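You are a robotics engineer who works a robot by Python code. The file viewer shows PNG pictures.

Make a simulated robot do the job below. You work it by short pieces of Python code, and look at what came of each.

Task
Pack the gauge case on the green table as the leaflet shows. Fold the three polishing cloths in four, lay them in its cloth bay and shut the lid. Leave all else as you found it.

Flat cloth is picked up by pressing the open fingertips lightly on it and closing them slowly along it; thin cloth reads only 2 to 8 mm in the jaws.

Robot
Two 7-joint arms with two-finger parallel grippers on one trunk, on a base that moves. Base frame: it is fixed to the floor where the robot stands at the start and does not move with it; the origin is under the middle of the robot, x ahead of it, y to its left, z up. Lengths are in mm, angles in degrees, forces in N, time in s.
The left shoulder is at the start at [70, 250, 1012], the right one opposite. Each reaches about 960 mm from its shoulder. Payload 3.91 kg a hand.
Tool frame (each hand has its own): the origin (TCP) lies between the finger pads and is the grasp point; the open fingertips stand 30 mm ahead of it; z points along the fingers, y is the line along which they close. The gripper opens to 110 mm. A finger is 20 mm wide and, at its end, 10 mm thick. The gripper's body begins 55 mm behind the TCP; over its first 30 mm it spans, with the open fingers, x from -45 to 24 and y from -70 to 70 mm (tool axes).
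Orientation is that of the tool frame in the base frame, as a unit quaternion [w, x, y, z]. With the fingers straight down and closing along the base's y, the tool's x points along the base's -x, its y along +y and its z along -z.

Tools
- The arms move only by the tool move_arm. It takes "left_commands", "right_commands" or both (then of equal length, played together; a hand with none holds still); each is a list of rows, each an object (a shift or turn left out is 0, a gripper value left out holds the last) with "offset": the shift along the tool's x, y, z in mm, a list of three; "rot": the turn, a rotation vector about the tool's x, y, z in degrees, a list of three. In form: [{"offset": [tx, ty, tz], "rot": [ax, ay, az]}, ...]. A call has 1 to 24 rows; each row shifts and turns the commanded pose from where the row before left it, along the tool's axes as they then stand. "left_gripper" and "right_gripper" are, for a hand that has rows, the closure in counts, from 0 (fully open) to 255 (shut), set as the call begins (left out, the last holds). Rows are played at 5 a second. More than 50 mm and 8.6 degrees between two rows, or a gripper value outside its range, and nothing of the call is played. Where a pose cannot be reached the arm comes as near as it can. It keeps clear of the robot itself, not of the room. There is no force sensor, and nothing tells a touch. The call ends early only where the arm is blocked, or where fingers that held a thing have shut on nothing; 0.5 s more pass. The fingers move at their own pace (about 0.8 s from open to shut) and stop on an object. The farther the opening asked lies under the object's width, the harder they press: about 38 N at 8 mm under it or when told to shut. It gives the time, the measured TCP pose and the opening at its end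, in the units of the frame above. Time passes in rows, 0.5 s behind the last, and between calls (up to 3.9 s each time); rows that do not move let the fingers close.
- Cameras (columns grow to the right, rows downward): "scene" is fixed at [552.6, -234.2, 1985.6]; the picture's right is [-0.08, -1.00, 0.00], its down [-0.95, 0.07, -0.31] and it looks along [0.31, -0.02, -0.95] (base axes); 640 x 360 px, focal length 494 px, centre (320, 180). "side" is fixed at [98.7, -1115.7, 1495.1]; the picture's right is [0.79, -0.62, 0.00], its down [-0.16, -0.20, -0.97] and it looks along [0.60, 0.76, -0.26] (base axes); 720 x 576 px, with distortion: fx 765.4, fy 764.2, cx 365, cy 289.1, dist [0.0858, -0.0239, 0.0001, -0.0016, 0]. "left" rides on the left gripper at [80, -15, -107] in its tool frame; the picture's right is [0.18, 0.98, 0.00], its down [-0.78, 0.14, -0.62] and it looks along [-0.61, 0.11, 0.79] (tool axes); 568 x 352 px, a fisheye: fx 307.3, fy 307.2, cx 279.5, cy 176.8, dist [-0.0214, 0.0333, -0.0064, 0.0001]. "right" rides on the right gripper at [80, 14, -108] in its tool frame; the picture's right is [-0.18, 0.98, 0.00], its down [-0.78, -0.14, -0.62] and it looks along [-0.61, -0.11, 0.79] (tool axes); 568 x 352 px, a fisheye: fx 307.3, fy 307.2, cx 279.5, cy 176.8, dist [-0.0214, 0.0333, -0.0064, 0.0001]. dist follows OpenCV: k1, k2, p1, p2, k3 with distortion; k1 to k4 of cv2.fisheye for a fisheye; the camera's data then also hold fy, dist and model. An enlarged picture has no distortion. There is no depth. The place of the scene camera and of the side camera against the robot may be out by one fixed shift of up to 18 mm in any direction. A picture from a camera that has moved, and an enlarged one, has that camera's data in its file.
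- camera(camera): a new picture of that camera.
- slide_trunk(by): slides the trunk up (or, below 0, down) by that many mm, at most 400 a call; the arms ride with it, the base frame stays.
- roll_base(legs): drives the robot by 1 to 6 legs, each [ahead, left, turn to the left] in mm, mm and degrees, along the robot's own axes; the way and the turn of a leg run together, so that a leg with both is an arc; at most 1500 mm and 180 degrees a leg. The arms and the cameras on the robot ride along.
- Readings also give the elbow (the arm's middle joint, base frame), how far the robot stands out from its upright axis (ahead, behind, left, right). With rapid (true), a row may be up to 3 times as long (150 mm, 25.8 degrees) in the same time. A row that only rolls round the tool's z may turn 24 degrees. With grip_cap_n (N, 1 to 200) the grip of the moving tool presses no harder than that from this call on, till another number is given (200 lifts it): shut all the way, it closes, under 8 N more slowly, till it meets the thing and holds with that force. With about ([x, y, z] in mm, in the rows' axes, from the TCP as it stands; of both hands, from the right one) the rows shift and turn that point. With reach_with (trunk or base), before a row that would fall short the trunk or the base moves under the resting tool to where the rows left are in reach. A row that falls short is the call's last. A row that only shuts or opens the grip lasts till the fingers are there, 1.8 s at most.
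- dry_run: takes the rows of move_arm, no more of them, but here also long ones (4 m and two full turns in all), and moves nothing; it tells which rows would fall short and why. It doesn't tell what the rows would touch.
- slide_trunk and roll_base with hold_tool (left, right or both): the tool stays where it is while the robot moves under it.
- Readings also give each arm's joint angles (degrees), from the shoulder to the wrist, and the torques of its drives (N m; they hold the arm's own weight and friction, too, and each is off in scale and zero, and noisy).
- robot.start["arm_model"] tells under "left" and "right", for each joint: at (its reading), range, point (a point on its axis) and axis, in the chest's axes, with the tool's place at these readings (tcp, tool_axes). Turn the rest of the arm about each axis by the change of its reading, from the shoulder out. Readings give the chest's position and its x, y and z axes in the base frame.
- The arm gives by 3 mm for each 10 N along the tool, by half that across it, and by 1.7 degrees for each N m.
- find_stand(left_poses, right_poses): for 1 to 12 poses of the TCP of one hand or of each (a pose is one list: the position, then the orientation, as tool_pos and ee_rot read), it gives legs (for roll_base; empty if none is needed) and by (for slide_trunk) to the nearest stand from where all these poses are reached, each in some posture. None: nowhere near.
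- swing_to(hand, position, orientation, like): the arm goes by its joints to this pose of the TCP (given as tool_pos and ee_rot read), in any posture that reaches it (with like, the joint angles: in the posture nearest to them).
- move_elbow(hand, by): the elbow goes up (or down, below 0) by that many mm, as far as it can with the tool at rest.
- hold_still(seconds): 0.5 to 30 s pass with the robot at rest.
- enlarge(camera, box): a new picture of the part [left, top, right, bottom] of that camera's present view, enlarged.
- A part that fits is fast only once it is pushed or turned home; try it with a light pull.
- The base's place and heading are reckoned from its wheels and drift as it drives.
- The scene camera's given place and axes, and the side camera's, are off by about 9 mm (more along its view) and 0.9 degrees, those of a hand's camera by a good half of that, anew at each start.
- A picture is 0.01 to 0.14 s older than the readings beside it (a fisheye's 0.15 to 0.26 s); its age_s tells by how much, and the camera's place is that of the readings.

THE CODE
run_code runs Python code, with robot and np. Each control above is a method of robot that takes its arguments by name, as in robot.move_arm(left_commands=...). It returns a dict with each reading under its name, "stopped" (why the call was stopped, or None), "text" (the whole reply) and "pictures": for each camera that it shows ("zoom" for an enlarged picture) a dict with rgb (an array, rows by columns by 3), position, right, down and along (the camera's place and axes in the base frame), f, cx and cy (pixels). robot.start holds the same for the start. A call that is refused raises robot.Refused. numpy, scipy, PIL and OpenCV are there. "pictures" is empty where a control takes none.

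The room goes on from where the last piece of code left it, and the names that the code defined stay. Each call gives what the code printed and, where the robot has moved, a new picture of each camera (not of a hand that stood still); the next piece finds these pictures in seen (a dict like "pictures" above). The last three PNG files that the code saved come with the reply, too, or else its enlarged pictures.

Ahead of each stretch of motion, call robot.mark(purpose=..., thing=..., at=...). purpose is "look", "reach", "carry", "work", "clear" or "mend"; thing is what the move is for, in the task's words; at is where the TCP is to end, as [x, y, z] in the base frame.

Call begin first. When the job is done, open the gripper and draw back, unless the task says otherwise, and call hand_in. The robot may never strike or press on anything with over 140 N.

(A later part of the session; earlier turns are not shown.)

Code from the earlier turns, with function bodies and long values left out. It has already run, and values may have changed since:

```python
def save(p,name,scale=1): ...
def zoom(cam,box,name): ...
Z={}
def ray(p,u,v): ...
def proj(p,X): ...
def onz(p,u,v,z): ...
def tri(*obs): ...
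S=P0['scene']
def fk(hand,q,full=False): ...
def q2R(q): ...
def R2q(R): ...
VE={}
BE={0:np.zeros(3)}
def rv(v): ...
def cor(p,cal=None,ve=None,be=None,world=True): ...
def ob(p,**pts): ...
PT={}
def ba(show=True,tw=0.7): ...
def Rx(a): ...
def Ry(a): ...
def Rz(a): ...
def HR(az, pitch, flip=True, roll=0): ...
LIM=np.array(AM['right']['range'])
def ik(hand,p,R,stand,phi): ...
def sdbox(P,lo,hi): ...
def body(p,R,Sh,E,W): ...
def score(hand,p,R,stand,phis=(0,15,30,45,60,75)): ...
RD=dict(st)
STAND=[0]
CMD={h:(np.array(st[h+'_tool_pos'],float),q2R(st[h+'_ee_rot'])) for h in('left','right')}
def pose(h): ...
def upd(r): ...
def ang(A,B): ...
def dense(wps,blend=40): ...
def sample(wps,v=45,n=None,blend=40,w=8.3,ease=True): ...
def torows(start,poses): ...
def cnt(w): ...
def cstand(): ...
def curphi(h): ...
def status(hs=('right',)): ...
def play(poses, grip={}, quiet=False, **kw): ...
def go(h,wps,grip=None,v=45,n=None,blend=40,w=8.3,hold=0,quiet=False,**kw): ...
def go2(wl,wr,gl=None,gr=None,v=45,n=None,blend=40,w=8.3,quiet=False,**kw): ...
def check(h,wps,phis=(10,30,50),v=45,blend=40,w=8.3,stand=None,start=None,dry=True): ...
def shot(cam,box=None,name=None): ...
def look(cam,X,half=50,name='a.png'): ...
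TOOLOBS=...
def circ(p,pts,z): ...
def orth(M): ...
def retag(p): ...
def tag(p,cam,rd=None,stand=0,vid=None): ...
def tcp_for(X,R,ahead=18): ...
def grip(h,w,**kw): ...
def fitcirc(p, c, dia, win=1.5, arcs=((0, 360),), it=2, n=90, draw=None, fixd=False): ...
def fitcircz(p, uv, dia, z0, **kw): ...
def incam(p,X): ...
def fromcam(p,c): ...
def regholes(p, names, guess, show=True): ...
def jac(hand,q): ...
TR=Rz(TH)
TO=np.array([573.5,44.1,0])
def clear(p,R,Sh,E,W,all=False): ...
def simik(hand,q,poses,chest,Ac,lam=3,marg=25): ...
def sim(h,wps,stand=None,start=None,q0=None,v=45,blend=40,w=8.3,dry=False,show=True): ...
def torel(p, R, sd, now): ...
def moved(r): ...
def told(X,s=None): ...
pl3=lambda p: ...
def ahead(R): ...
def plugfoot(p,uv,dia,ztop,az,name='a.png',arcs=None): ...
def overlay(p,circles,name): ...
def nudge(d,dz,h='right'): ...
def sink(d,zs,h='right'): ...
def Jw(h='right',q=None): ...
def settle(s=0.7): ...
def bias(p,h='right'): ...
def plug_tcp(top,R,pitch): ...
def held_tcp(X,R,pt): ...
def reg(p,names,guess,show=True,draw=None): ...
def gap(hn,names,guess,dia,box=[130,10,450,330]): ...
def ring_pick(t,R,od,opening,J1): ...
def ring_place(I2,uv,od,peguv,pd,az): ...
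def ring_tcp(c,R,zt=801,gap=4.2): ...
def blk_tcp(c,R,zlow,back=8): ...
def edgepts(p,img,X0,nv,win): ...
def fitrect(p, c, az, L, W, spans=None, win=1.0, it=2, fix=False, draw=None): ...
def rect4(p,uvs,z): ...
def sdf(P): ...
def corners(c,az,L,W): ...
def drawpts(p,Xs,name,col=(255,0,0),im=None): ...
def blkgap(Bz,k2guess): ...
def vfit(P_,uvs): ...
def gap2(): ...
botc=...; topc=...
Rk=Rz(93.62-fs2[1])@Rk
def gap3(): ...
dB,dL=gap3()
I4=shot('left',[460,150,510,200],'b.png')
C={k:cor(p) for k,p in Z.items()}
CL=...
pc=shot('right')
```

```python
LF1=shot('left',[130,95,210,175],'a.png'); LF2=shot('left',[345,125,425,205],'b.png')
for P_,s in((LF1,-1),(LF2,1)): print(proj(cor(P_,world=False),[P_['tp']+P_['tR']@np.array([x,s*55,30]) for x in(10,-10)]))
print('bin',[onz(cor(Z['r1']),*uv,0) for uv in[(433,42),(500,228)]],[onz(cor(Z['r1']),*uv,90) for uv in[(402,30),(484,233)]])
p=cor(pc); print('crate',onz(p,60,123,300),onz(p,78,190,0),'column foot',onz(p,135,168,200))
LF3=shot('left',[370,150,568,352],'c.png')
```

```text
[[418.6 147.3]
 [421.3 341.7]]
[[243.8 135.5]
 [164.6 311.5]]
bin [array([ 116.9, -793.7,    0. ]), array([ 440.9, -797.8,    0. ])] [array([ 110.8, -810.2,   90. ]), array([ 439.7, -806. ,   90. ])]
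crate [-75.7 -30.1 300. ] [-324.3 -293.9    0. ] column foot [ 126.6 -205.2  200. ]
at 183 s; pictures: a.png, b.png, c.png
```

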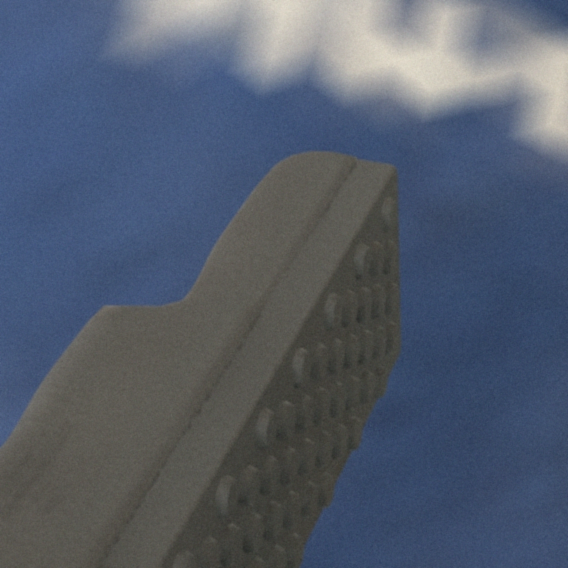

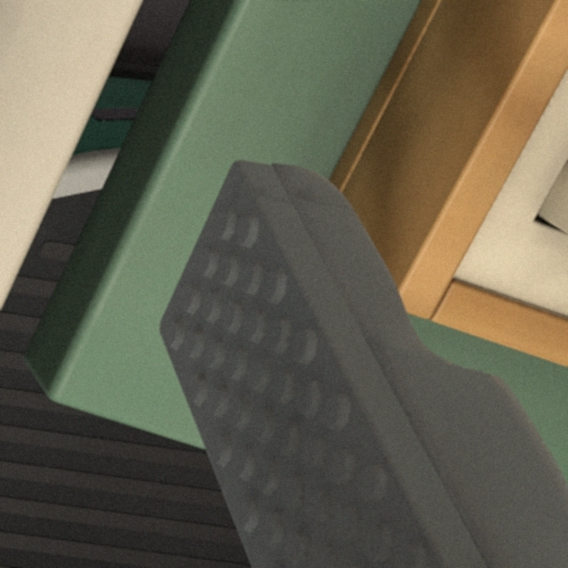

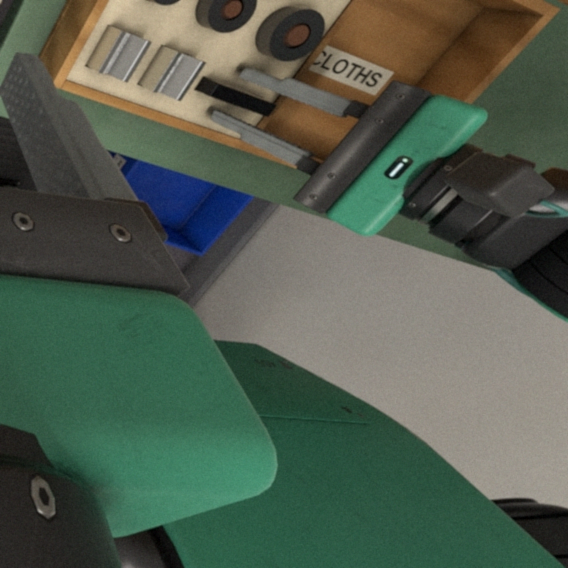

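```python
TOOLOBS+=[(LF1,(10,-55,30),398,165),(LF1,(-10,-55,30),400,354),(LF2,(10,55,30),235,160),(LF2,(-10,55,30),159,328)]
ba(tw=0.4); print(PT['h1'],PT['cFL'],PT['cFR'],PT['pinkFL'],PT['purFL'])
def WT(a,b,z): return TO+TR@np.array([a,b,0.])+[0,0,z]
RF=HR(3.6-90,0); RB=HR(3.6,0)
keyL=[(WT(-20,-756,831),RF),(WT(205,-756,840),RF),(WT(274,-495,831),RF),(WT(-20,-620,850),RF),(WT(170,-875,831),RB),(WT(110,-520,1020),RB),(WT(110,-250,850),RB)]
keyR=[(WT(-20,-994,831),RF),(WT(205,-994,840),RF),(WT(274,-707,831),RF),(WT(-20,-850,850),RF),(WT(470,-860,831),HR(0,20))]
def jm(hand,p,R,stand):
    best=(-99,)
    for phi in(5,15,25,35):
        s=ik(hand,p,R,stand,phi)
        if s is None: return (-99,'reach')
        m=np.minimum(s[0]-LIM[:,0],LIM[:,1]-s[0]); m[3]=min(m[3]*2,s[0][3]-15)
        if m.min()>best[0]: best=(round(m.min()),'j%d'%(m.argmin()+1))
    return best
out=[]
for bx in(200,240,280):
  for by in(-440,-475):
    for th in(-25,-18,-10,0):
      for zc in(1075,1130,1190):
        sd=(bx,by,th,zc); L=[jm('left',*k,sd) for k in keyL]; R_=[jm('right',*k,sd) for k in keyR]
        out.append((min(x[0] for x in L+R_),sd,L,R_))
out.sort(key=lambda x:-x[0])
for o in out[:8]: print(o)
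```

```text
scene [  1.93  -3.07 -29.84   0.39   0.1    0.39]
side [-5.6  -3.73 -5.41 -0.3   0.23  0.06]
left [ 5.8  -2.28 -7.01  0.19  0.38  0.01]
right [ 0.53  0.34 -6.4  -0.4  -0.43  0.09]
VE {'left0': array([-0.61, -1.72,  1.08, -0.03, -0.03, -0.1 ]), 'right0': array([ 0.23,  1.59, -1.2 ,  0.11,  0.26, -0.02]), 'r618_-430_936': array([ 0.88,  0.44, -1.44, -0.13,  0.17, -0.07]), 'r723_-76_934': array([ 0.12,  0.28, -0.68,  0.09,  0.15,  0.04]), 'l584_248_1083': array([-0.2 ,  0.48,  4.07,  0.03, -0.24, -0.02]), 'r1032_-834_965': array([ 0.25, -0.52,  0.52, -0.04,  0.02,  0.04]), 'r647_-724_903': array([-0.49, -0.24, -0.22,  0.02,  0.  ,  0.05])} BE {0: array([0., 0., 0.]), 1: array([ 2.77, -1.87,  0.43])}
('scene', None, 'slabNR', array([0.02, 2.64]))
('side', None, 'lidTLb', array([ 2.81, -0.27]))
('tool', 'right0', (10, -55, 30), array([-0.68, -0.23]))
('tool', 'right0', (-10, -55, 30), array([-0.03,  0.17]))
('tool', 'right0', (10, 55, 30), array([-0.01, -0.43]))
('tool', 'right0', (-10, 55, 30), array([-0.  ,  0.48]))
('tool', 'r618_-430_936', (10, -29.85, 30), array([ 0.07, -0.32]))
('tool', 'r618_-430_936', (10, 29.85, 30), array([-0.29, -0.07]))
('tool', 'r618_-430_936', (-10, -29.85, 30), array([0.63, 0.06]))
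('tool', 'r618_-430_936', (-10, 29.85, 30), array([0.25, 0.59]))
('tool', 'l583_251_1083', (10, -55, 30), array([-0.01, -0.2 ]))
('tool', 'l583_251_1083', (-10, -55, 30), array([0.19, 0.4 ]))
('tool', 'l583_251_1083', (10, 55, 30), array([ 0.11, -0.55]))
('tool', 'l583_251_1083', (-10, 55, 30), array([-0.26,  0.25]))
[751.3  20.2 847.7] [572.7  43.9 850.1] [ 599.2 -373.7  850. ] [ 572.6 -689.5  804.3] [ 847.9 -386.4  802.8]
(3, (280, -475, -10, 1075), [(15, 'j2'), (23, 'j2'), (38, 'j3'), (32, 'j6'), (3, 'j2'), (37, 'j6'), (11, 'j4')], [(33, 'j6'), (34, 'j3'), (33, 'j7'), (11, 'j4'), (28, 'j4')])
(2, (280, -475, -10, 1130), [(14, 'j2'), (22, 'j2'), (36, 'j3'), (32, 'j2'), (2, 'j2'), (36, 'j3'), (15, 'j4')], [(36, 'j6'), (36, 'j3'), (33, 'j7'), (15, 'j4'), (25, 'j4')])
(1, (280, -475, -10, 1190), [(14, 'j2'), (21, 'j2'), (40, 'j6'), (31, 'j2'), (1, 'j2'), (37, 'j6'), (22, 'j4')], [(39, 'j6'), (40, 'j6'), (34, 'j7'), (22, 'j4'), (18, 'j4')])
(-4, (280, -440, -10, 1075), [(10, 'j2'), (17, 'j2'), (39, 'j3'), (27, 'j2'), (-4, 'j2'), (37, 'j6'), (10, 'j4')], [(33, 'j6'), (34, 'j3'), (36, 'j7'), (14, 'j4'), (27, 'j4')])
(-5, (280, -440, -10, 1130), [(10, 'j2'), (17, 'j2'), (37, 'j3'), (27, 'j2'), (-5, 'j2'), (39, 'j3'), (14, 'j4')], [(36, 'j6'), (36, 'j3'), (35, 'j7'), (18, 'j4'), (23, 'j4')])
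(-8, (280, -440, -10, 1190), [(9, 'j2'), (15, 'j2'), (40, 'j6'), (26, 'j2'), (-8, 'j2'), (37, 'j6'), (21, 'j4')], [(40, 'j6'), (39, 'j3'), (36, 'j7'), (25, 'j4'), (16, 'j4')])
(-14, (280, -475, -18, 1075), [(23, 'j2'), (32, 'j2'), (35, 'j3'), (27, 'j4'), (15, 'j2'), (34, 'j3'), (-14, 'j1')], [(33, 'j6'), (38, 'j3'), (32, 'j6'), (23, 'j4'), (3, 'j4')])
(-14, (280, -475, 0, 1130), [(5, 'j2'), (8, 'j2'), (38, 'j3'), (23, 'j2'), (-14, 'j2'), (41, 'j3'), (28, 'j4')], [(-2, 'j1'), (36, 'j6'), (27, 'j7'), (2, 'j4'), (42, 'j4')])
at 183 s; pictures: none, as the robot has not moved
```

```python
ST2=(290,-475,-14,1110); now=cstand(); print(now)
hl_=(WT(-20,-757,925),RF); hr_=(WT(-20,-993,925),RF)
pl_=torel(*hl_,ST2,now); pr_=torel(*hr_,ST2,now); print(pl_[0],pr_[0])
p0=CMD['right'][0].copy()
wr=[(p0+[0,-14,55],Rk),([690,-370,950],HR(35,14)),([770,-500,925],HR(-25,4)),pr_]
wl=[([640,0,1040],HR(-25,8)),([650,-230,960],HR(-50,3)),pl_]
qr=sim('right',wr,blend=30,dry=True); ql=sim('left',wl,blend=30,dry=True)
def foldsim(sd,ql,qr):
    for h,q,b,s in(('left',ql,-757,hl_),('right',qr,-993,hr_)):
        q=sim(h,[(WT(-20,b,831),RF),(WT(95,b,920),RF),(WT(205,b,840),RF),(WT(215,b,920),RF)],sd,s,q,blend=10)
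        if h=='left':
            q=sim(h,[(WT(170,-875,900),RB),(WT(170,-875,831),RB),(WT(170,-870,990),RB),(WT(110,-520,1000),RB),(WT(110,-250,860),RB),(WT(110,-250,950),RB),(WT(150,-520,950),RF),(WT(274,-495,900),RF),(WT(274,-495,831),RF),(WT(-20,-620,860),RF)],sd,(WT(215,b,920),RF),q,blend=10)
        else: q=sim(h,[(WT(274,-707,900),RF),(WT(274,-707,831),RF),(WT(-20,-832,860),RF)],sd,(WT(215,b,920),RF),q,blend=10)
foldsim(ST2,ql,qr)
```

```text
(242.9, -268.5, 12.7, 1074.5)
[ 627.6 -341.   889.5] [ 746.7 -544.8  889.5]
right rows 22 err 0.0 jmargin [45. 48. 24.  5. 70. 31. 53.] end q [ 120.   77. -122.  126.  -87.   84.  119.] elbow [ 544. -853. 1118.] 
    {'lid': (66, 'cam', 11), 'case': (85, 'grip', 0), 'plugs': (86, 'grip', 0)}
    dry: every row is in reach
left rows 16 err 0.0 jmargin [ 24.  15.  27.  18.  87.  20. 133.] end q [ 114.   -8. -108.  105.  -70.   65.   33.] elbow [ 624.   -3. 1232.] 
    {}
    dry: left hand would fall short: row 10, 11, 12, 13, 14, 15, 16 (row 10: the arm would meet the other arm; short by 38.0 mm and 4.0 degrees; the last pose is in reach with the trunk moved by 200.0 mm; with reach_with the robot looks for a place from which the rows are in reach)
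left rows 12 err 0.0 jmargin [ 58.  12.  33.  39.  85.  41. 136.] end q [ 105.    3. -110.   81.  -72.   74.    0.] elbow [ 796. -342. 1206.] 
    {'lid': (56, 'fore', 8), 'shelf': (79, 'upper', 8)}
left rows 56 err 0.0 jmargin [50.  6. 23.  1. 66. 22. 68.] end q [  97.   10. -107.  128.  -93.   73.   45.] elbow [ 813. -298. 1157.] 
    {'lid': (-43, 'fore', 47), 'knob': (14, 'fore', 47), 'shelf': (33, 'wrist', 46), 'case': (49, 'grip', 47), 'leaflet': (51, 'wrist', 46), 'plugs': (55, 'grip', 30)}
right rows 12 err 0.0 jmargin [54. 68. 23. 18. 69. 34. 51.] end q [ 105.   45. -114.   87.  -78.   78.  111.] elbow [  512. -1065.  1183.] 
    {}
right rows 17 err 0.0 jmargin [62. 37. 24.  7. 68. 38. 19.] end q [ 108.   55. -123.  137.  -96.   70.  153.] elbow [  449. -1099.  1176.] 
    {'table': (88, 'grip', 8)}
at 183 s; pictures: scene, side
```

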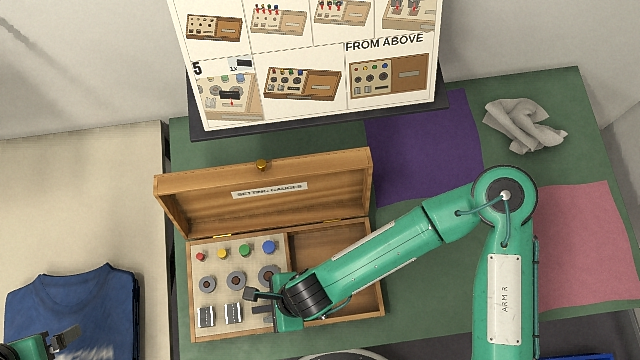

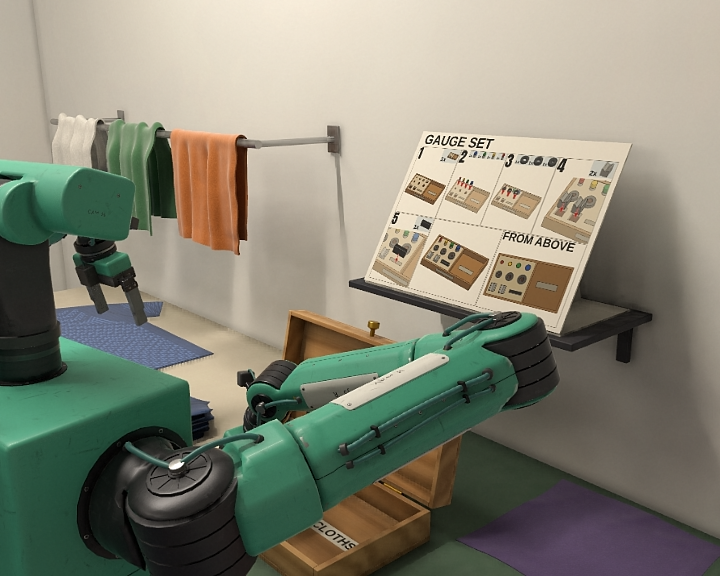

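```python
def dry2(wl,wr,v=45,n=None,blend=40):
    if n is None: n=max(len(sample([CMD['left']]+list(wl),v,None,blend)),len(sample([CMD['right']]+list(wr),v,None,blend)))
    a={h+'_commands':torows(CMD[h],sample([CMD[h]]+list(w),v,n,blend)[::-1][::int(np.ceil(n/24))][::-1]) for h,w in(('left',wl),('right',wr))}
    t=robot.dry_run(**a)['text']; print('dry2',n,t); return t
wr=[(p0+[0,-14,55],Rk),([715,-360,950],HR(35,12)),([785,-500,925],HR(-25,3)),pr_]
wl=[([630,60,1050],HR(-20,10)),([650,-200,965],HR(-48,3)),pl_]
qr=sim('right',wr,blend=30); t_=dry2(wl,wr,blend=30)
if 'every row' in t_:
    robot.mark(purpose='reach',thing='pink polishing cloth',at=hr_[0].tolist())
    go2(wl,wr,gl=32,gr=32,blend=30)
    old={h:CMD[h] for h in CMD}; s0=cstand()
    upd(robot.slide_trunk(by=ST2[3]-s0[3]))
    x,y,th=RD['robot x, y, heading']; turn=ST2[2]-th; hh=np.radians(turn/2)
    d=Rz(-th-turn/2)@np.array([ST2[0]-x,ST2[1]-y,0])*hh/np.sin(hh); print(d,turn)
    r=robot.roll_base(legs=[[float(d[0]),float(d[1]),float(turn)]]); moved(r); STAND[0]=2
    s1=cstand()
    for h in CMD: print(h,torel(*old[h],s1,s0)[0] if False else '',CMD[h][0])
```

```text
right rows 22 err 0.0 jmargin [45. 48. 24. 10. 70. 31. 53.] end q [ 120.   77. -122.  126.  -87.   84.  119.] elbow [ 544. -853. 1118.] 
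    {'lid': (42, 'cam', 11), 'case': (85, 'grip', 0), 'plugs': (86, 'grip', 0), 'shelf': (89, 'cam', 15)}
dry2 22 every row is in reach
t 189.0 stopped None base [241.6, -270.6, 12.7] chest [243.9, -272.4, 1074.2]
left [ 626.  -340.7  890.7] err [-1.6  0.3  1.2] 0.45 open 32.1 q [115.1, -7.6, -107.6, 106.3, -69.8, 64.3, 33.1] elbow [618.9, -2.0, 1236.0] phi 33 tq [20.09, 6.58, 7.08, -4.88, -0.01, -0.21, -0.19]
right [ 746.  -545.6  888.8] err [-0.7 -0.8 -0.7] 0.11 open 31.5 q [121.0, 77.2, -123.1, 126.9, -86.6, 83.9, 120.1] elbow [543.0, -854.1, 1119.0] phi 7 tq [14.02, -8.31, 8.2, -0.94, -0.11, -0.06, -0.08]
[  51.2 -205.7    0. ] -26.7
time: 192.4
left_tool_pos: [604.6, -704.3, 927.0]
left_ee_rot: [0.001, 0.73, -0.683, -0.002]
left_opening: 32.1
left_joint angles: [115.6, -7.8, -107.8, 106.3, -69.3, 63.9, 32.5]
left_joint torques: [21.33, 6.04, 8.26, -5.54, -0.11, -0.25, -0.12]
left_elbow: [747.0, -398.1, 1274.0]
right_tool_pos: [621.7, -940.1, 924.8]
right_ee_rot: [0.0, 0.732, -0.681, 0.0]
right_opening: 31.5
right_joint angles: [118.7, 77.4, -120.3, 127.0, -86.7, 84.6, 120.3]
right_joint torques: [14.59, -7.14, 8.39, -0.72, -0.17, 0.05, -0.11]
right_elbow: [302.9, -1129.0, 1150.9]
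trunk travel left (down, up): [-545.0, 395.0]
robot x, y, heading: [289.1, -467.1, -13.4]
stands out: [510.0, 290.0, 320.0, 720.0]
chest position: [292.8, -473.5, 1109.4]
chest axes: [[0.9725, -0.233, -0.0031], [0.233, 0.9725, 0.0018], [0.0026, -0.0024, 1.0]]
left  [ 604.6 -704.3  927. ]
right  [ 621.7 -940.1  924.8]
at 192 s; pictures: scene, right, left, side
```

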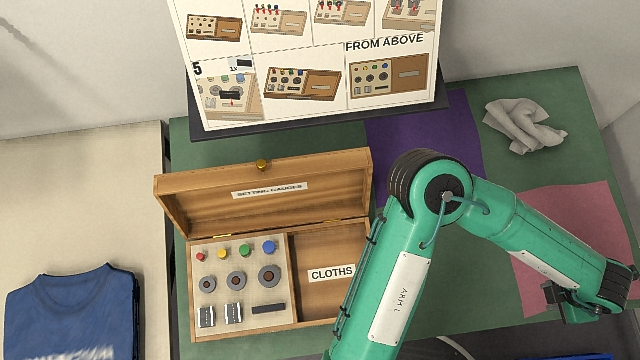

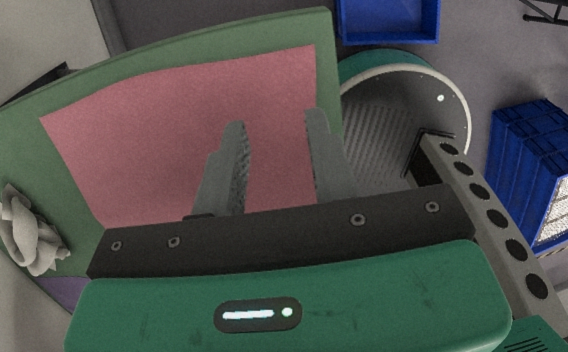

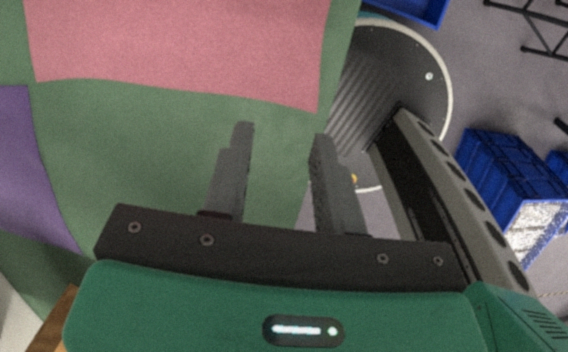

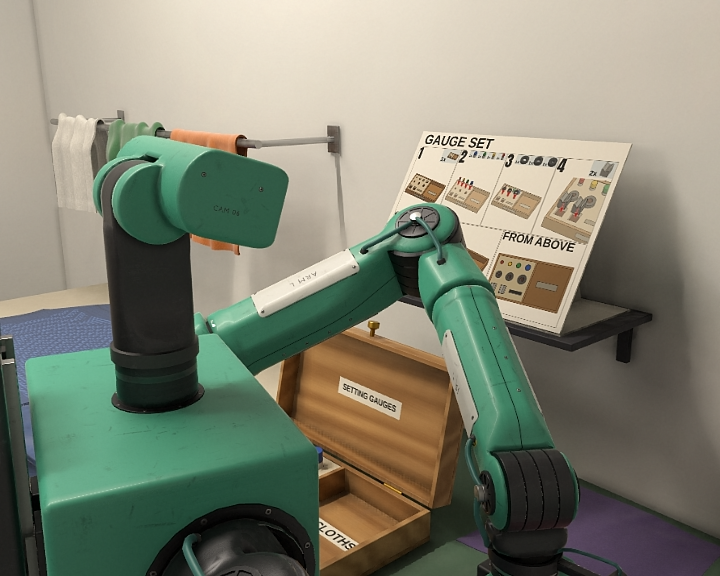

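```python
settle(0.5)
M1=shot('right',[240,0,400,160],'a.png'); M2=shot('left',[240,30,400,190],'b.png'); M3=shot('left',[0,30,110,140],'c.png'); M4=shot('right',[0,75,90,165])
```

```text
at 193 s; pictures: scene, side, a.png, b.png, c.png
```

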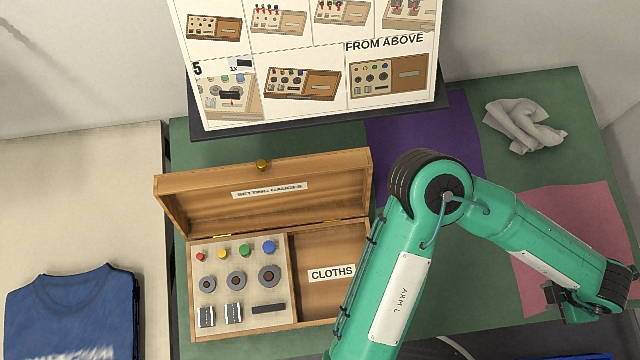

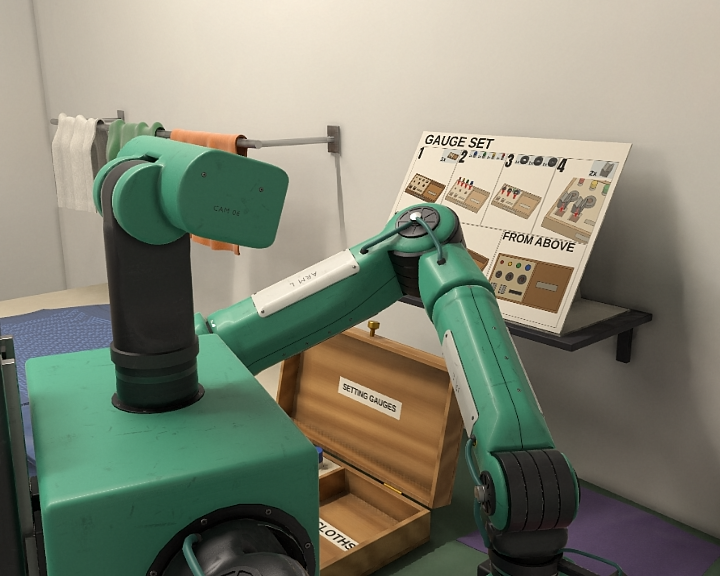

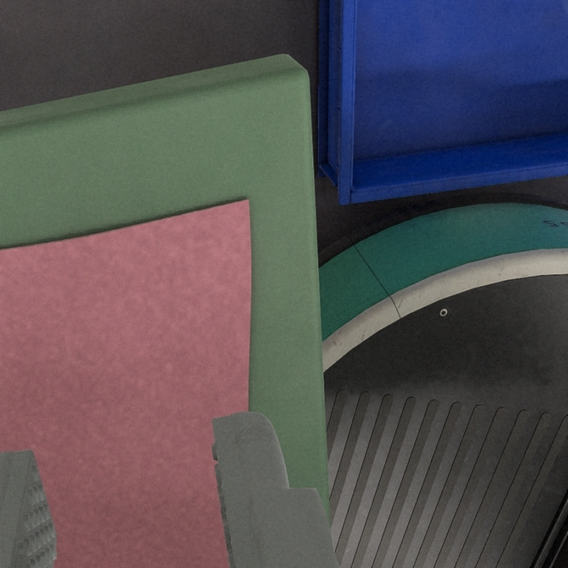

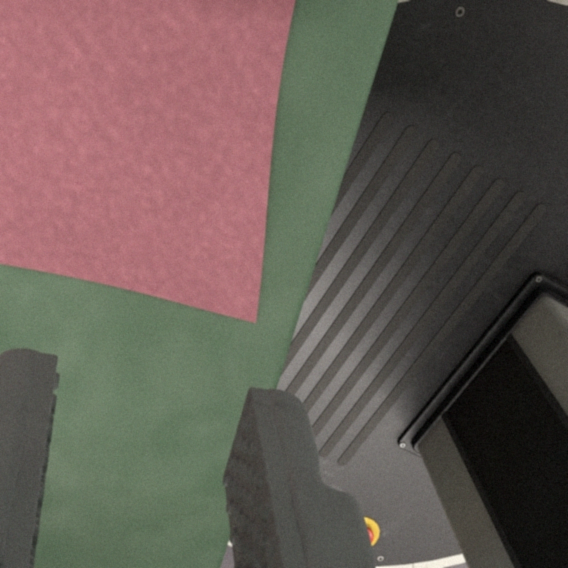

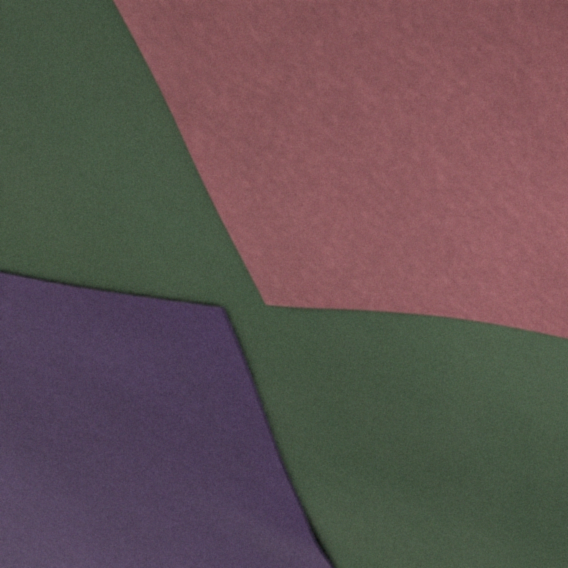

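```python
save(M4,'a.png'); M5=shot('scene',[480,160,620,240],'b.png'); M6=shot('scene',[180,215,330,345],'c.png')
```

```text
at 193 s; pictures: a.png, b.png, c.png
```

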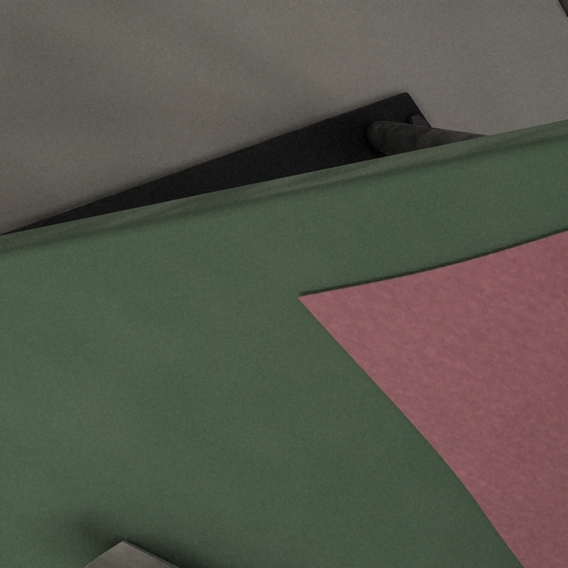

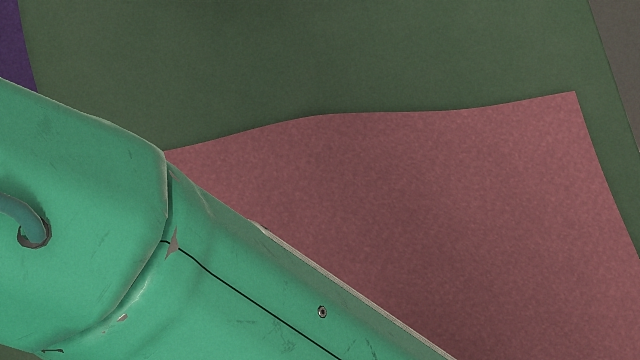

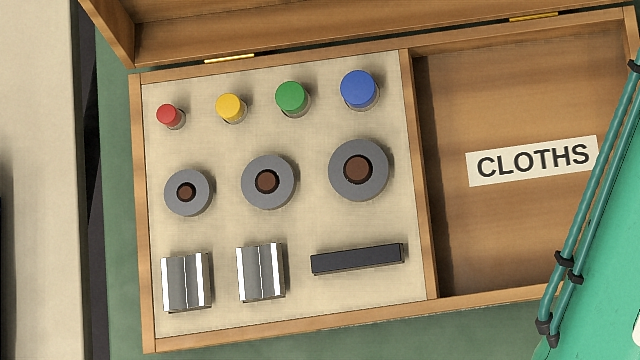

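```python
ob(M2,pinkFL=(256.5,323)); ob(M3,pinkBL=(266,304.5),purFR=(225,308)); ob(M4,pinkBR=(298,296)); ob(M1,pinkFR=(249,199)); ob(M5,pinkBR=(575,91)); ob(Z['s9'],pinkBL=(541,291),purFR=(532,276)); ob(Z['r1'],pinkFR=(233,467))
ba(tw=0.4,show=False); print(BE,VE[M1['vid']],VE[M2['vid']])
for n in('pinkFL','pinkFR','pinkBL','pinkBR','purFR','purFL','purBR'): print(n,PT[n],told(PT[n]))
for z in(798,800,802,804):
    a,b=onz(pl3(M2),256.5,323,z),onz(pl3(M3),266,304.5,z); c,d=onz(pl3(M1),249,199,z),onz(pl3(M4),298,296,z)
    print(z,'L',a,b,np.linalg.norm(a-b).round(1),'R',c,d,np.linalg.norm(c-d).round(1))
print(np.linalg.norm(PT['pinkFL']-PT['pinkBL']),np.linalg.norm(PT['pinkFR']-PT['pinkBR']))
print(M2['tp']-CMD['left'][0],M1['tp']-CMD['right'][0]); status(['left','right'])
```

```text
{0: array([0., 0., 0.]), 1: array([ 2.6, -1.5,  0.4]), 2: array([10.2, -5.7, -0.6])} [ 0.8  0.3 -0.   0.  -0.   0. ] [-0.6 -0.4  2.1  0.  -0.  -0.1]
pinkFL [ 572.7 -690.2  802.4] [ 565.5 -685.9  802.4]
pinkFR [ 595.  -969.4  803.2] [ 590.8 -964.8  803.2]
pinkBL [ 857.3 -674.2  798.5] [ 849.9 -666.9  798.5]
pinkBR [ 878.9 -953.7  803.1] [ 874.5 -946.2  803.1]
purFR [ 873.3 -668.6  796.4] [ 865.9 -661.2  796.4]
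purFL [ 848.  -386.3  802.2] [ 837.6 -379.1  802.2]
purBR [1154.4 -649.2  802.6] [1146.8 -638.8  802.6]
798 L [ 565.4 -684.6  798. ] [ 848.8 -666.9  798. ] 283.9 R [ 589.5 -963.8  798. ] [ 879.2 -944.9  798. ] 290.4
800 L [ 565.9 -685.5  800. ] [ 846.9 -667.9  800. ] 281.6 R [ 589.7 -964.3  800. ] [ 877.  -945.5  800. ] 287.9
802 L [ 566.4 -686.3  802. ] [ 845.1 -668.9  802. ] 279.2 R [ 589.8 -964.8  802. ] [ 874.8 -946.2  802. ] 285.5
804 L [ 566.9 -687.2  804. ] [ 843.3 -669.9  804. ] 276.9 R [ 590.  -965.3  804. ] [ 872.6 -946.8  804. ] 283.1
285.08130411794116 284.3223793371253
[-0.9 -0.5 -0.5] [ 0.3 -1.2  0.4]
t 193.0 stopped None base [289.1, -467.0, -13.4] chest [292.8, -473.7, 1109.4]
left [ 604.6 -704.6  926.9] err [ 0.  -0.3 -0.1] 0.0 open 32.1 q [115.6, -7.8, -107.8, 106.3, -69.3, 63.9, 32.5] elbow [747.0, -398.1, 1274.0] phi 33 tq [20.79, 6.83, 8.53, -4.8, -0.09, -0.12, -0.14]
right [ 621.7 -940.5  924.6] err [ 0.  -0.4 -0.2] 0.0 open 31.5 q [118.7, 77.4, -120.3, 127.0, -86.8, 84.6, 120.2] elbow [302.9, -1129.0, 1150.9] phi 7 tq [14.48, -6.92, 8.56, -0.6, -0.11, 0.05, -0.02]
at 193 s; pictures: none, as the robot has not moved
```

```python
ua=Rz(3.6+0.6)[:,0]; ub=Rz(3.6+0.6)[:,1]; RF=HR(4.2-90,0); RB=HR(4.2,0)
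eL=[onz(pl3(M2),*uv,798) for uv in[(256.5,323),(262,260),(268,200)]]; eR=[onz(pl3(M1),*uv,801) for uv in[(249,199),(251,280),(249,360)]]
for e in(eL,eR): print([((x-e[0])@ua).round(1) for x in e],[((x-e[0])@ub).round(1) for x in e])
pL=eL[0]-23*ub+(3.8+21)*ua; pR=eR[0]+23*ub+(0.5+21)*ua; print(pL,pR)
robot.mark(purpose='reach',thing='pink polishing cloth',at=[pR[0],pR[1],830])
go2([(np.r_[pL[:2],845],RF)],[(np.r_[pR[:2],845],RF)],v=25); settle(0.6)
M7=shot('right',[220,40,370,190],'a.png'); M8=shot('left',[210,70,360,220],'b.png')
```

```text
[np.float64(0.0), np.float64(3.1), np.float64(5.6)] [np.float64(0.0), np.float64(-17.9), np.float64(-33.7)]
[np.float64(0.0), np.float64(1.6), np.float64(4.4)] [np.float64(0.0), np.float64(19.8), np.float64(41.5)]
[ 591.8 -705.7  798. ] [ 609.5 -940.1  801. ]
t 194.3 stopped None base [289.1, -467.0, -13.4] chest [292.7, -473.9, 1109.4]
left [ 591.4 -705.8  844.9] err [-0.4 -0.1 -0.1] 0.34 open 32.1 q [110.0, -12.9, -115.2, 106.0, -77.3, 57.4, 38.5] elbow [746.9, -433.0, 1234.0] phi 35 tq [20.17, 6.31, 7.68, -3.11, -0.1, -0.24, -0.19]
right [ 609.9 -940.3  844.4] err [ 0.4 -0.2 -0.6] 0.07 open 31.5 q [109.0, 77.9, -123.9, 127.4, -96.5, 75.4, 121.7] elbow [305.0, -1130.2, 1131.9] phi 11 tq [14.32, -4.77, 8.99, 0.34, -0.15, 0.04, -0.04]
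at 195 s; pictures: scene, right, left, side, a.png, b.png
```

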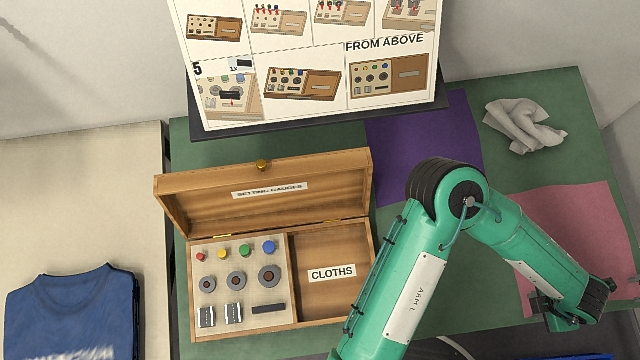

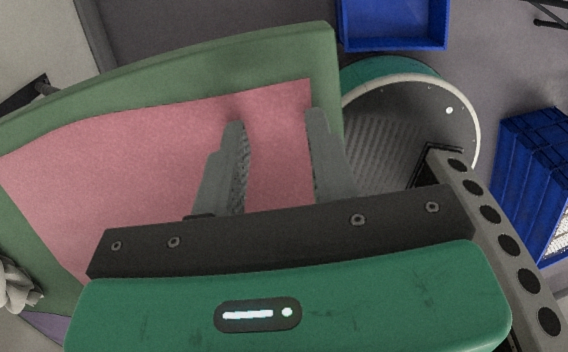

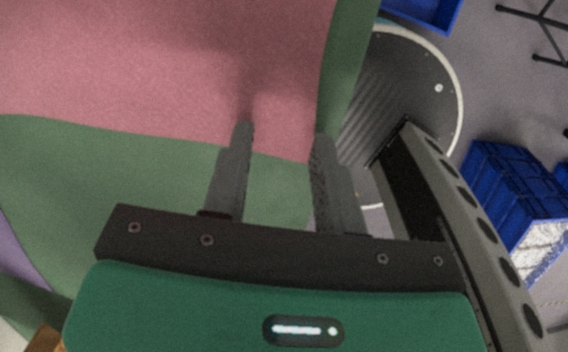

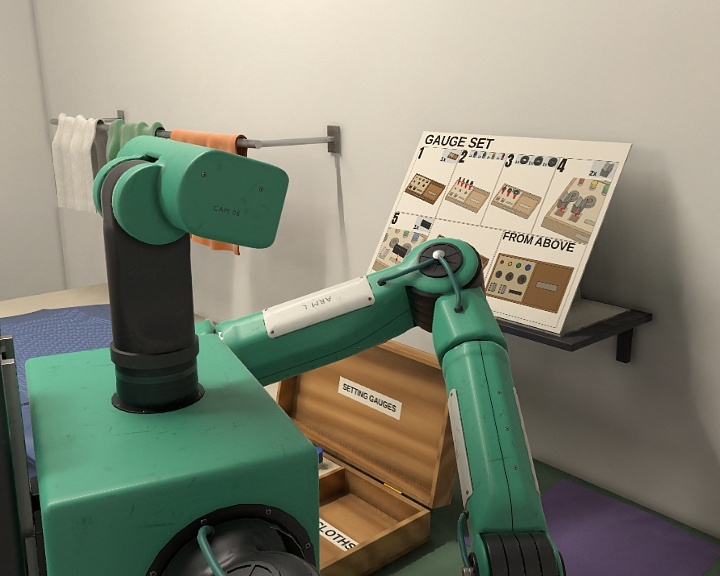

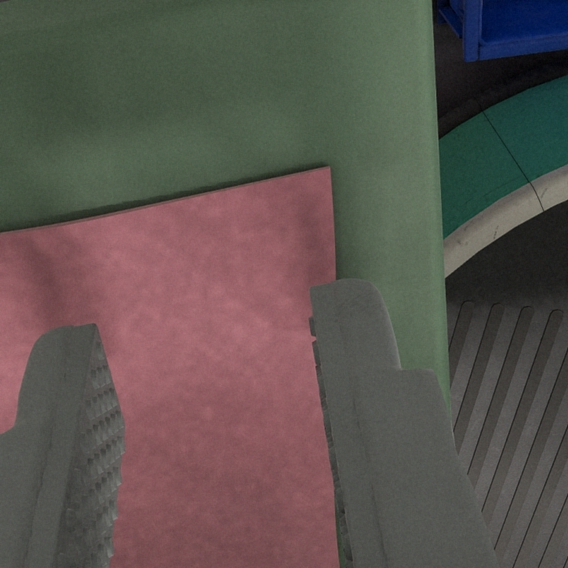

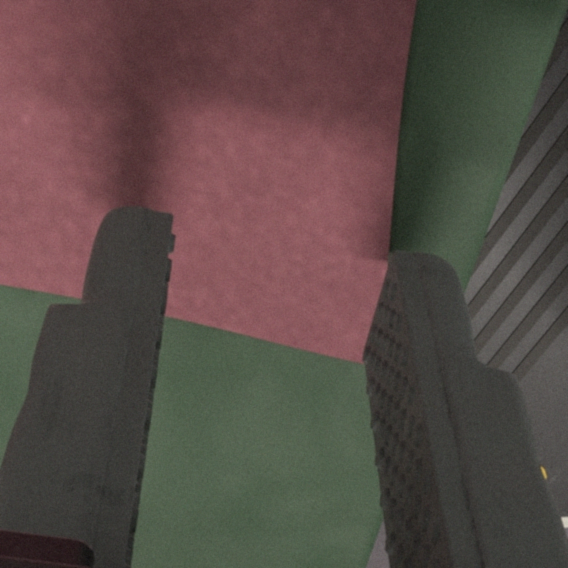

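```python
print(tri((pl3(M1),249,199),(pl3(M7),330,167)),M7['tp']-CMD['right'][0],M8['tp']-CMD['left'][0])
for z in(794,797,800,803):
    a=onz(pl3(M2),128,291,z); a0=onz(pl3(M2),256.5,323,z); b=onz(pl3(M8),362,362,z); dirn=(a-a0)/np.linalg.norm(a-a0); print(z,np.cross(dirn,b-a0)[2].round(2),onz(pl3(M8),401,130,z),b)
def zerr(h):
    P_=shot(h); return (pose(h)[0][2]+P_['tp'][2])/2-CMD[h][0][2]
print(zerr('left'),zerr('right'))
```

```text
(array([ 590. , -964.9,  802.4]), [0.1, 0.1]) [ 0.8 -1.   0. ] [-1.3 -0.  -0.2]
794 0.93 [ 575.  -726.9  794. ] [ 567.2 -682.   794. ]
797 0.26 [ 575.7 -728.   797. ] [ 568.  -683.9  797. ]
800 -0.41 [ 576.4 -729.2  800. ] [ 568.9 -685.9  800. ]
803 -1.08 [ 577.1 -730.3  803. ] [ 569.7 -687.9  803. ]
-0.05802933102722818 -0.18366274378206526
at 195 s; pictures: none, as the robot has not moved
```

```python
pL[:2]+=(0.8*ua)[:2]; 
robot.mark(purpose='work',thing='pink polishing cloth',at=[pR[0],pR[1],829.5])
play({'left':[(np.r_[pL[:2],z],RF) for z in(834,828,825.3)],'right':[(np.r_[pR[:2],z],RF) for z in(837,832,829.5)]}); settle(0.5)
print(zerr('left'),zerr('right')); status(['left','right'])
shot('right',[220,40,370,190],'a.png'); shot('left',[210,70,360,220],'b.png')
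```

```text
t 195.8 stopped None base [289.1, -467.0, -13.4] chest [291.6, -472.7, 1109.9]
left [ 592.6 -705.8  830.2] err [-0.  -0.1  4.9] 0.23 open 32.1 q [108.5, -13.4, -116.8, 105.4, -78.9, 56.0, 38.8] elbow [748.9, -436.0, 1223.8] phi 34 tq [16.38, 3.67, 3.37, -2.58, -0.29, -0.26, -0.12]
right [ 609.6 -940.   834.3] err [0.1 0.1 4.8] 0.37 open 31.5 q [107.4, 77.5, -124.3, 127.0, -98.0, 73.9, 122.1] elbow [308.1, -1130.2, 1130.1] phi 12 tq [10.3, -4.88, 5.47, 0.56, 0.14, -0.21, -0.01]
4.730635838562648 4.942945153540677
t 196.3 stopped None base [289.1, -467.0, -13.4] chest [291.4, -472.6, 1109.5]
left [ 592.6 -705.8  830.2] err [-0.  -0.1  4.9] 0.12 open 32.1 q [108.5, -13.3, -116.7, 105.3, -78.7, 56.2, 38.6] elbow [748.9, -436.0, 1223.8] phi 34 tq [16.37, 3.28, 4.14, -3.84, -0.23, -0.26, -0.13]
right [ 609.6 -940.   834.3] err [0.1 0.1 4.8] 0.37 open 31.5 q [107.4, 77.5, -124.3, 127.0, -98.0, 73.9, 122.0] elbow [308.1, -1130.2, 1130.1] phi 12 tq [10.26, -4.05, 5.4, 0.69, 0.09, -0.24, -0.06]
at 196 s; pictures: scene, right, left, side, a.png, b.png
```

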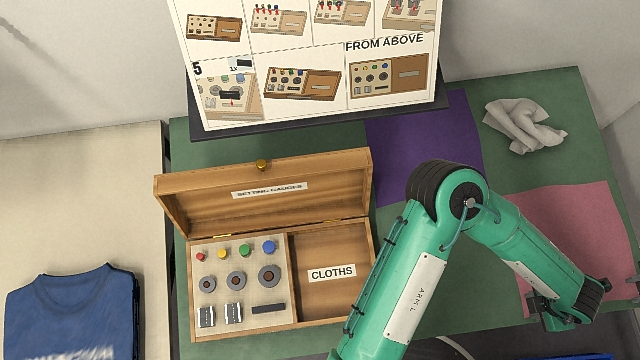

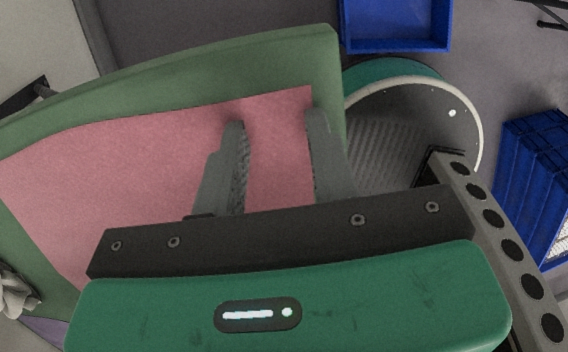

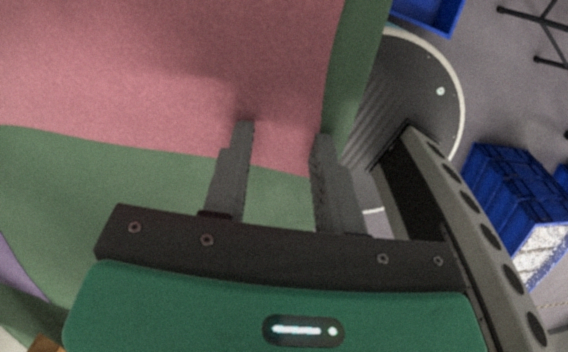

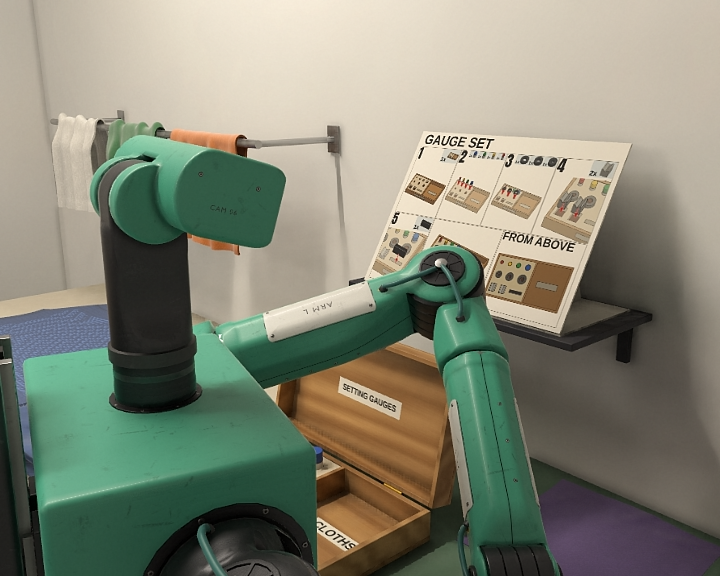

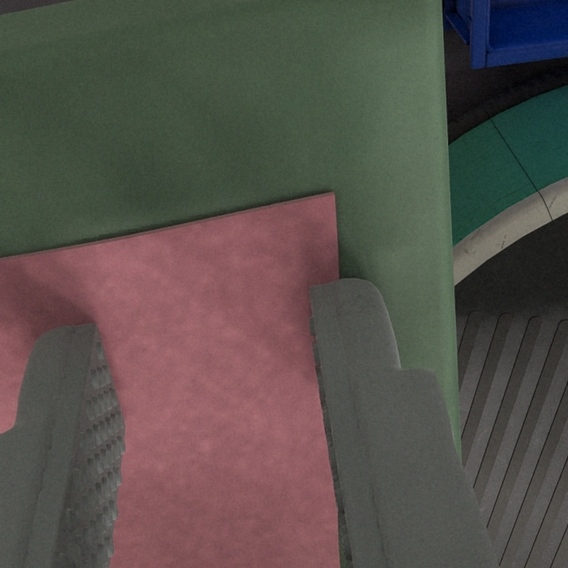

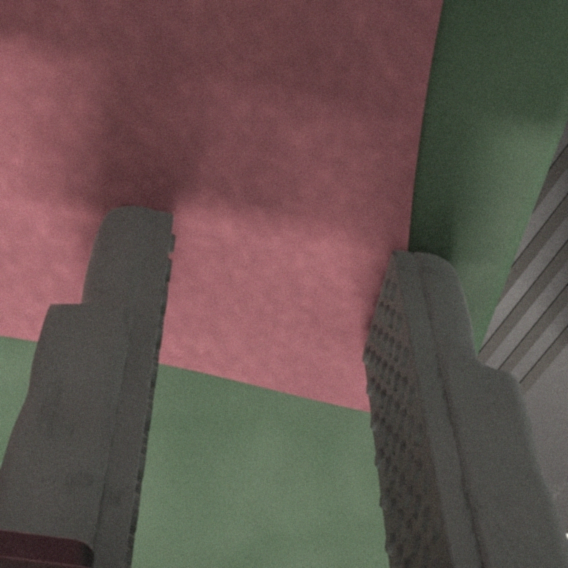

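```python
ZC={'left':830.2,'right':834.3}
play({'left':[(np.r_[pL[:2],ZC['left']-2.3],RF)],'right':[(np.r_[pR[:2],ZC['right']-2.3],RF)]},quiet=True)
play({'left':[CMD['left']]*4,'right':[CMD['right']]*4},{'left':0,'right':0},grip_cap_n=7.5)
shot('right',[220,40,370,190],'a.png'); shot('left',[210,70,360,220],'b.png')
```

```text
t 199.3 stopped None base [289.1, -467.0, -13.4] chest [292.1, -473.4, 1109.4]
left [ 592.6 -706.6  830.4] err [-0.  -0.9  2.5] 0.17 open 11.0 q [108.4, -13.4, -116.6, 105.1, -78.4, 56.4, 38.4] elbow [749.1, -436.9, 1223.0] phi 34 tq [19.14, 5.17, 5.0, -3.48, -0.25, 0.0, -0.16]
right [ 609.5 -939.9  834.6] err [-0.   0.2  2.6] 0.23 open 11.8 q [107.3, 77.5, -124.0, 127.0, -97.6, 74.2, 122.0] elbow [308.8, -1129.9, 1130.2] phi 12 tq [11.46, -3.5, 6.37, 1.11, -0.1, 0.0, -0.02]
at 199 s; pictures: scene, right, left, side, a.png, b.png
```

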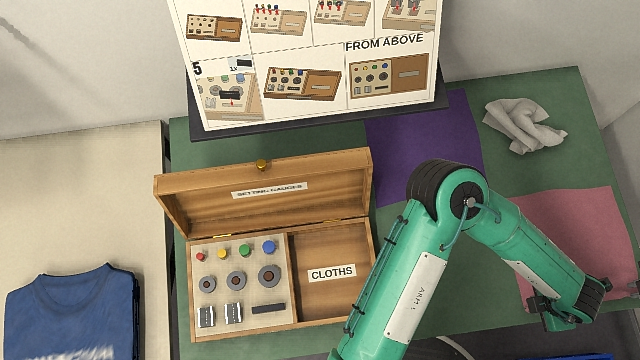

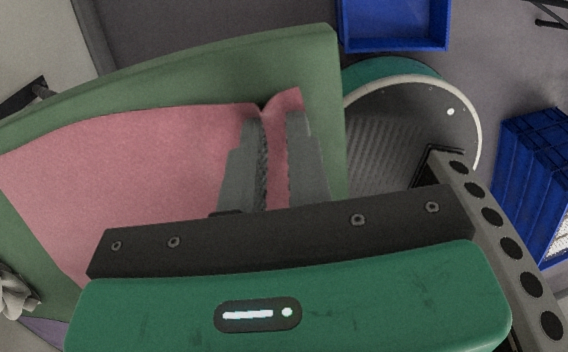

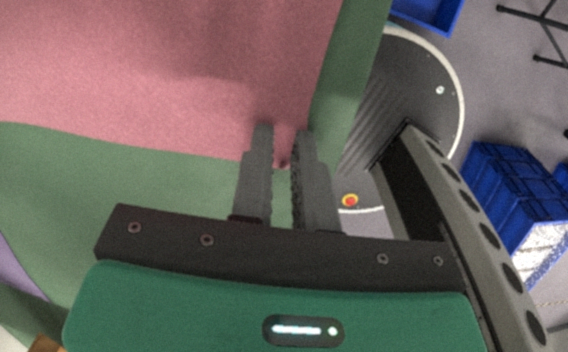

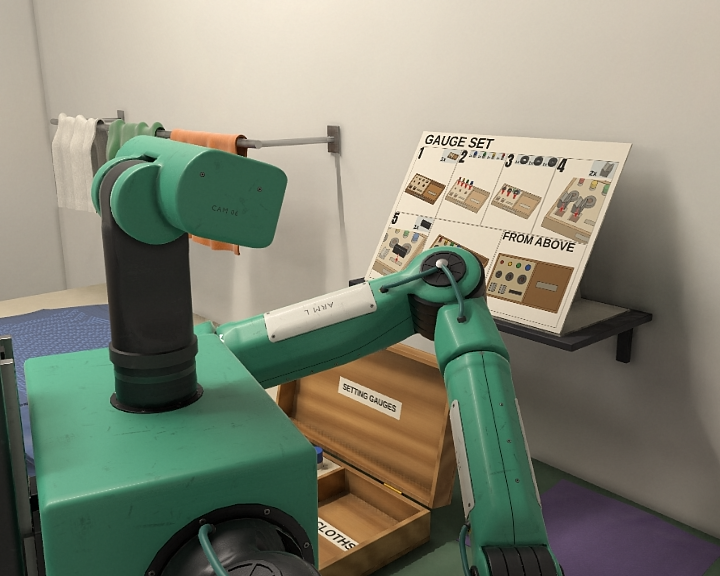

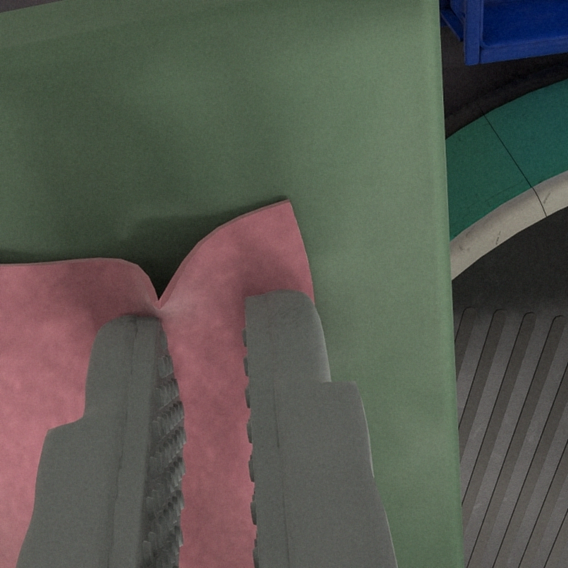

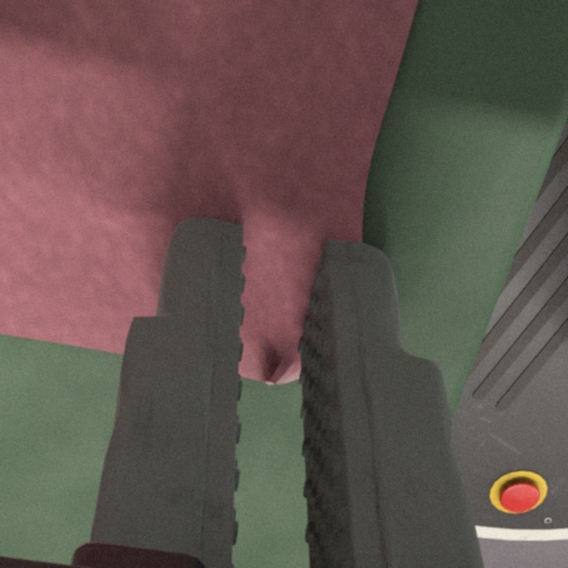

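```python
play({'left':[CMD['left']]*2,'right':[CMD['right']]*2},{'left':0,'right':0},grip_cap_n=30)
shot('right',[220,40,370,190],'a.png'); shot('left',[210,70,360,220],'b.png')
```

```text
t 200.4 stopped None base [289.1, -467.0, -13.4] chest [292.2, -473.3, 1109.4]
left [ 592.8 -706.5  830.5] err [ 0.2 -0.8  2.6] 0.15 open 5.1 q [108.4, -13.2, -116.6, 105.3, -78.6, 56.2, 38.5] elbow [749.0, -436.1, 1223.1] phi 34 tq [19.04, 4.41, 4.98, -1.32, 0.14, 0.26, -0.1]
right [ 609.8 -939.9  834.9] err [0.3 0.2 2.9] 0.17 open 8.7 q [107.3, 77.6, -123.9, 127.0, -97.7, 74.1, 121.8] elbow [308.0, -1130.0, 1130.1] phi 12 tq [11.14, -3.23, 5.65, -0.23, -0.3, 0.15, -0.04]
at 200 s; pictures: scene, right, left, side, a.png, b.png
```

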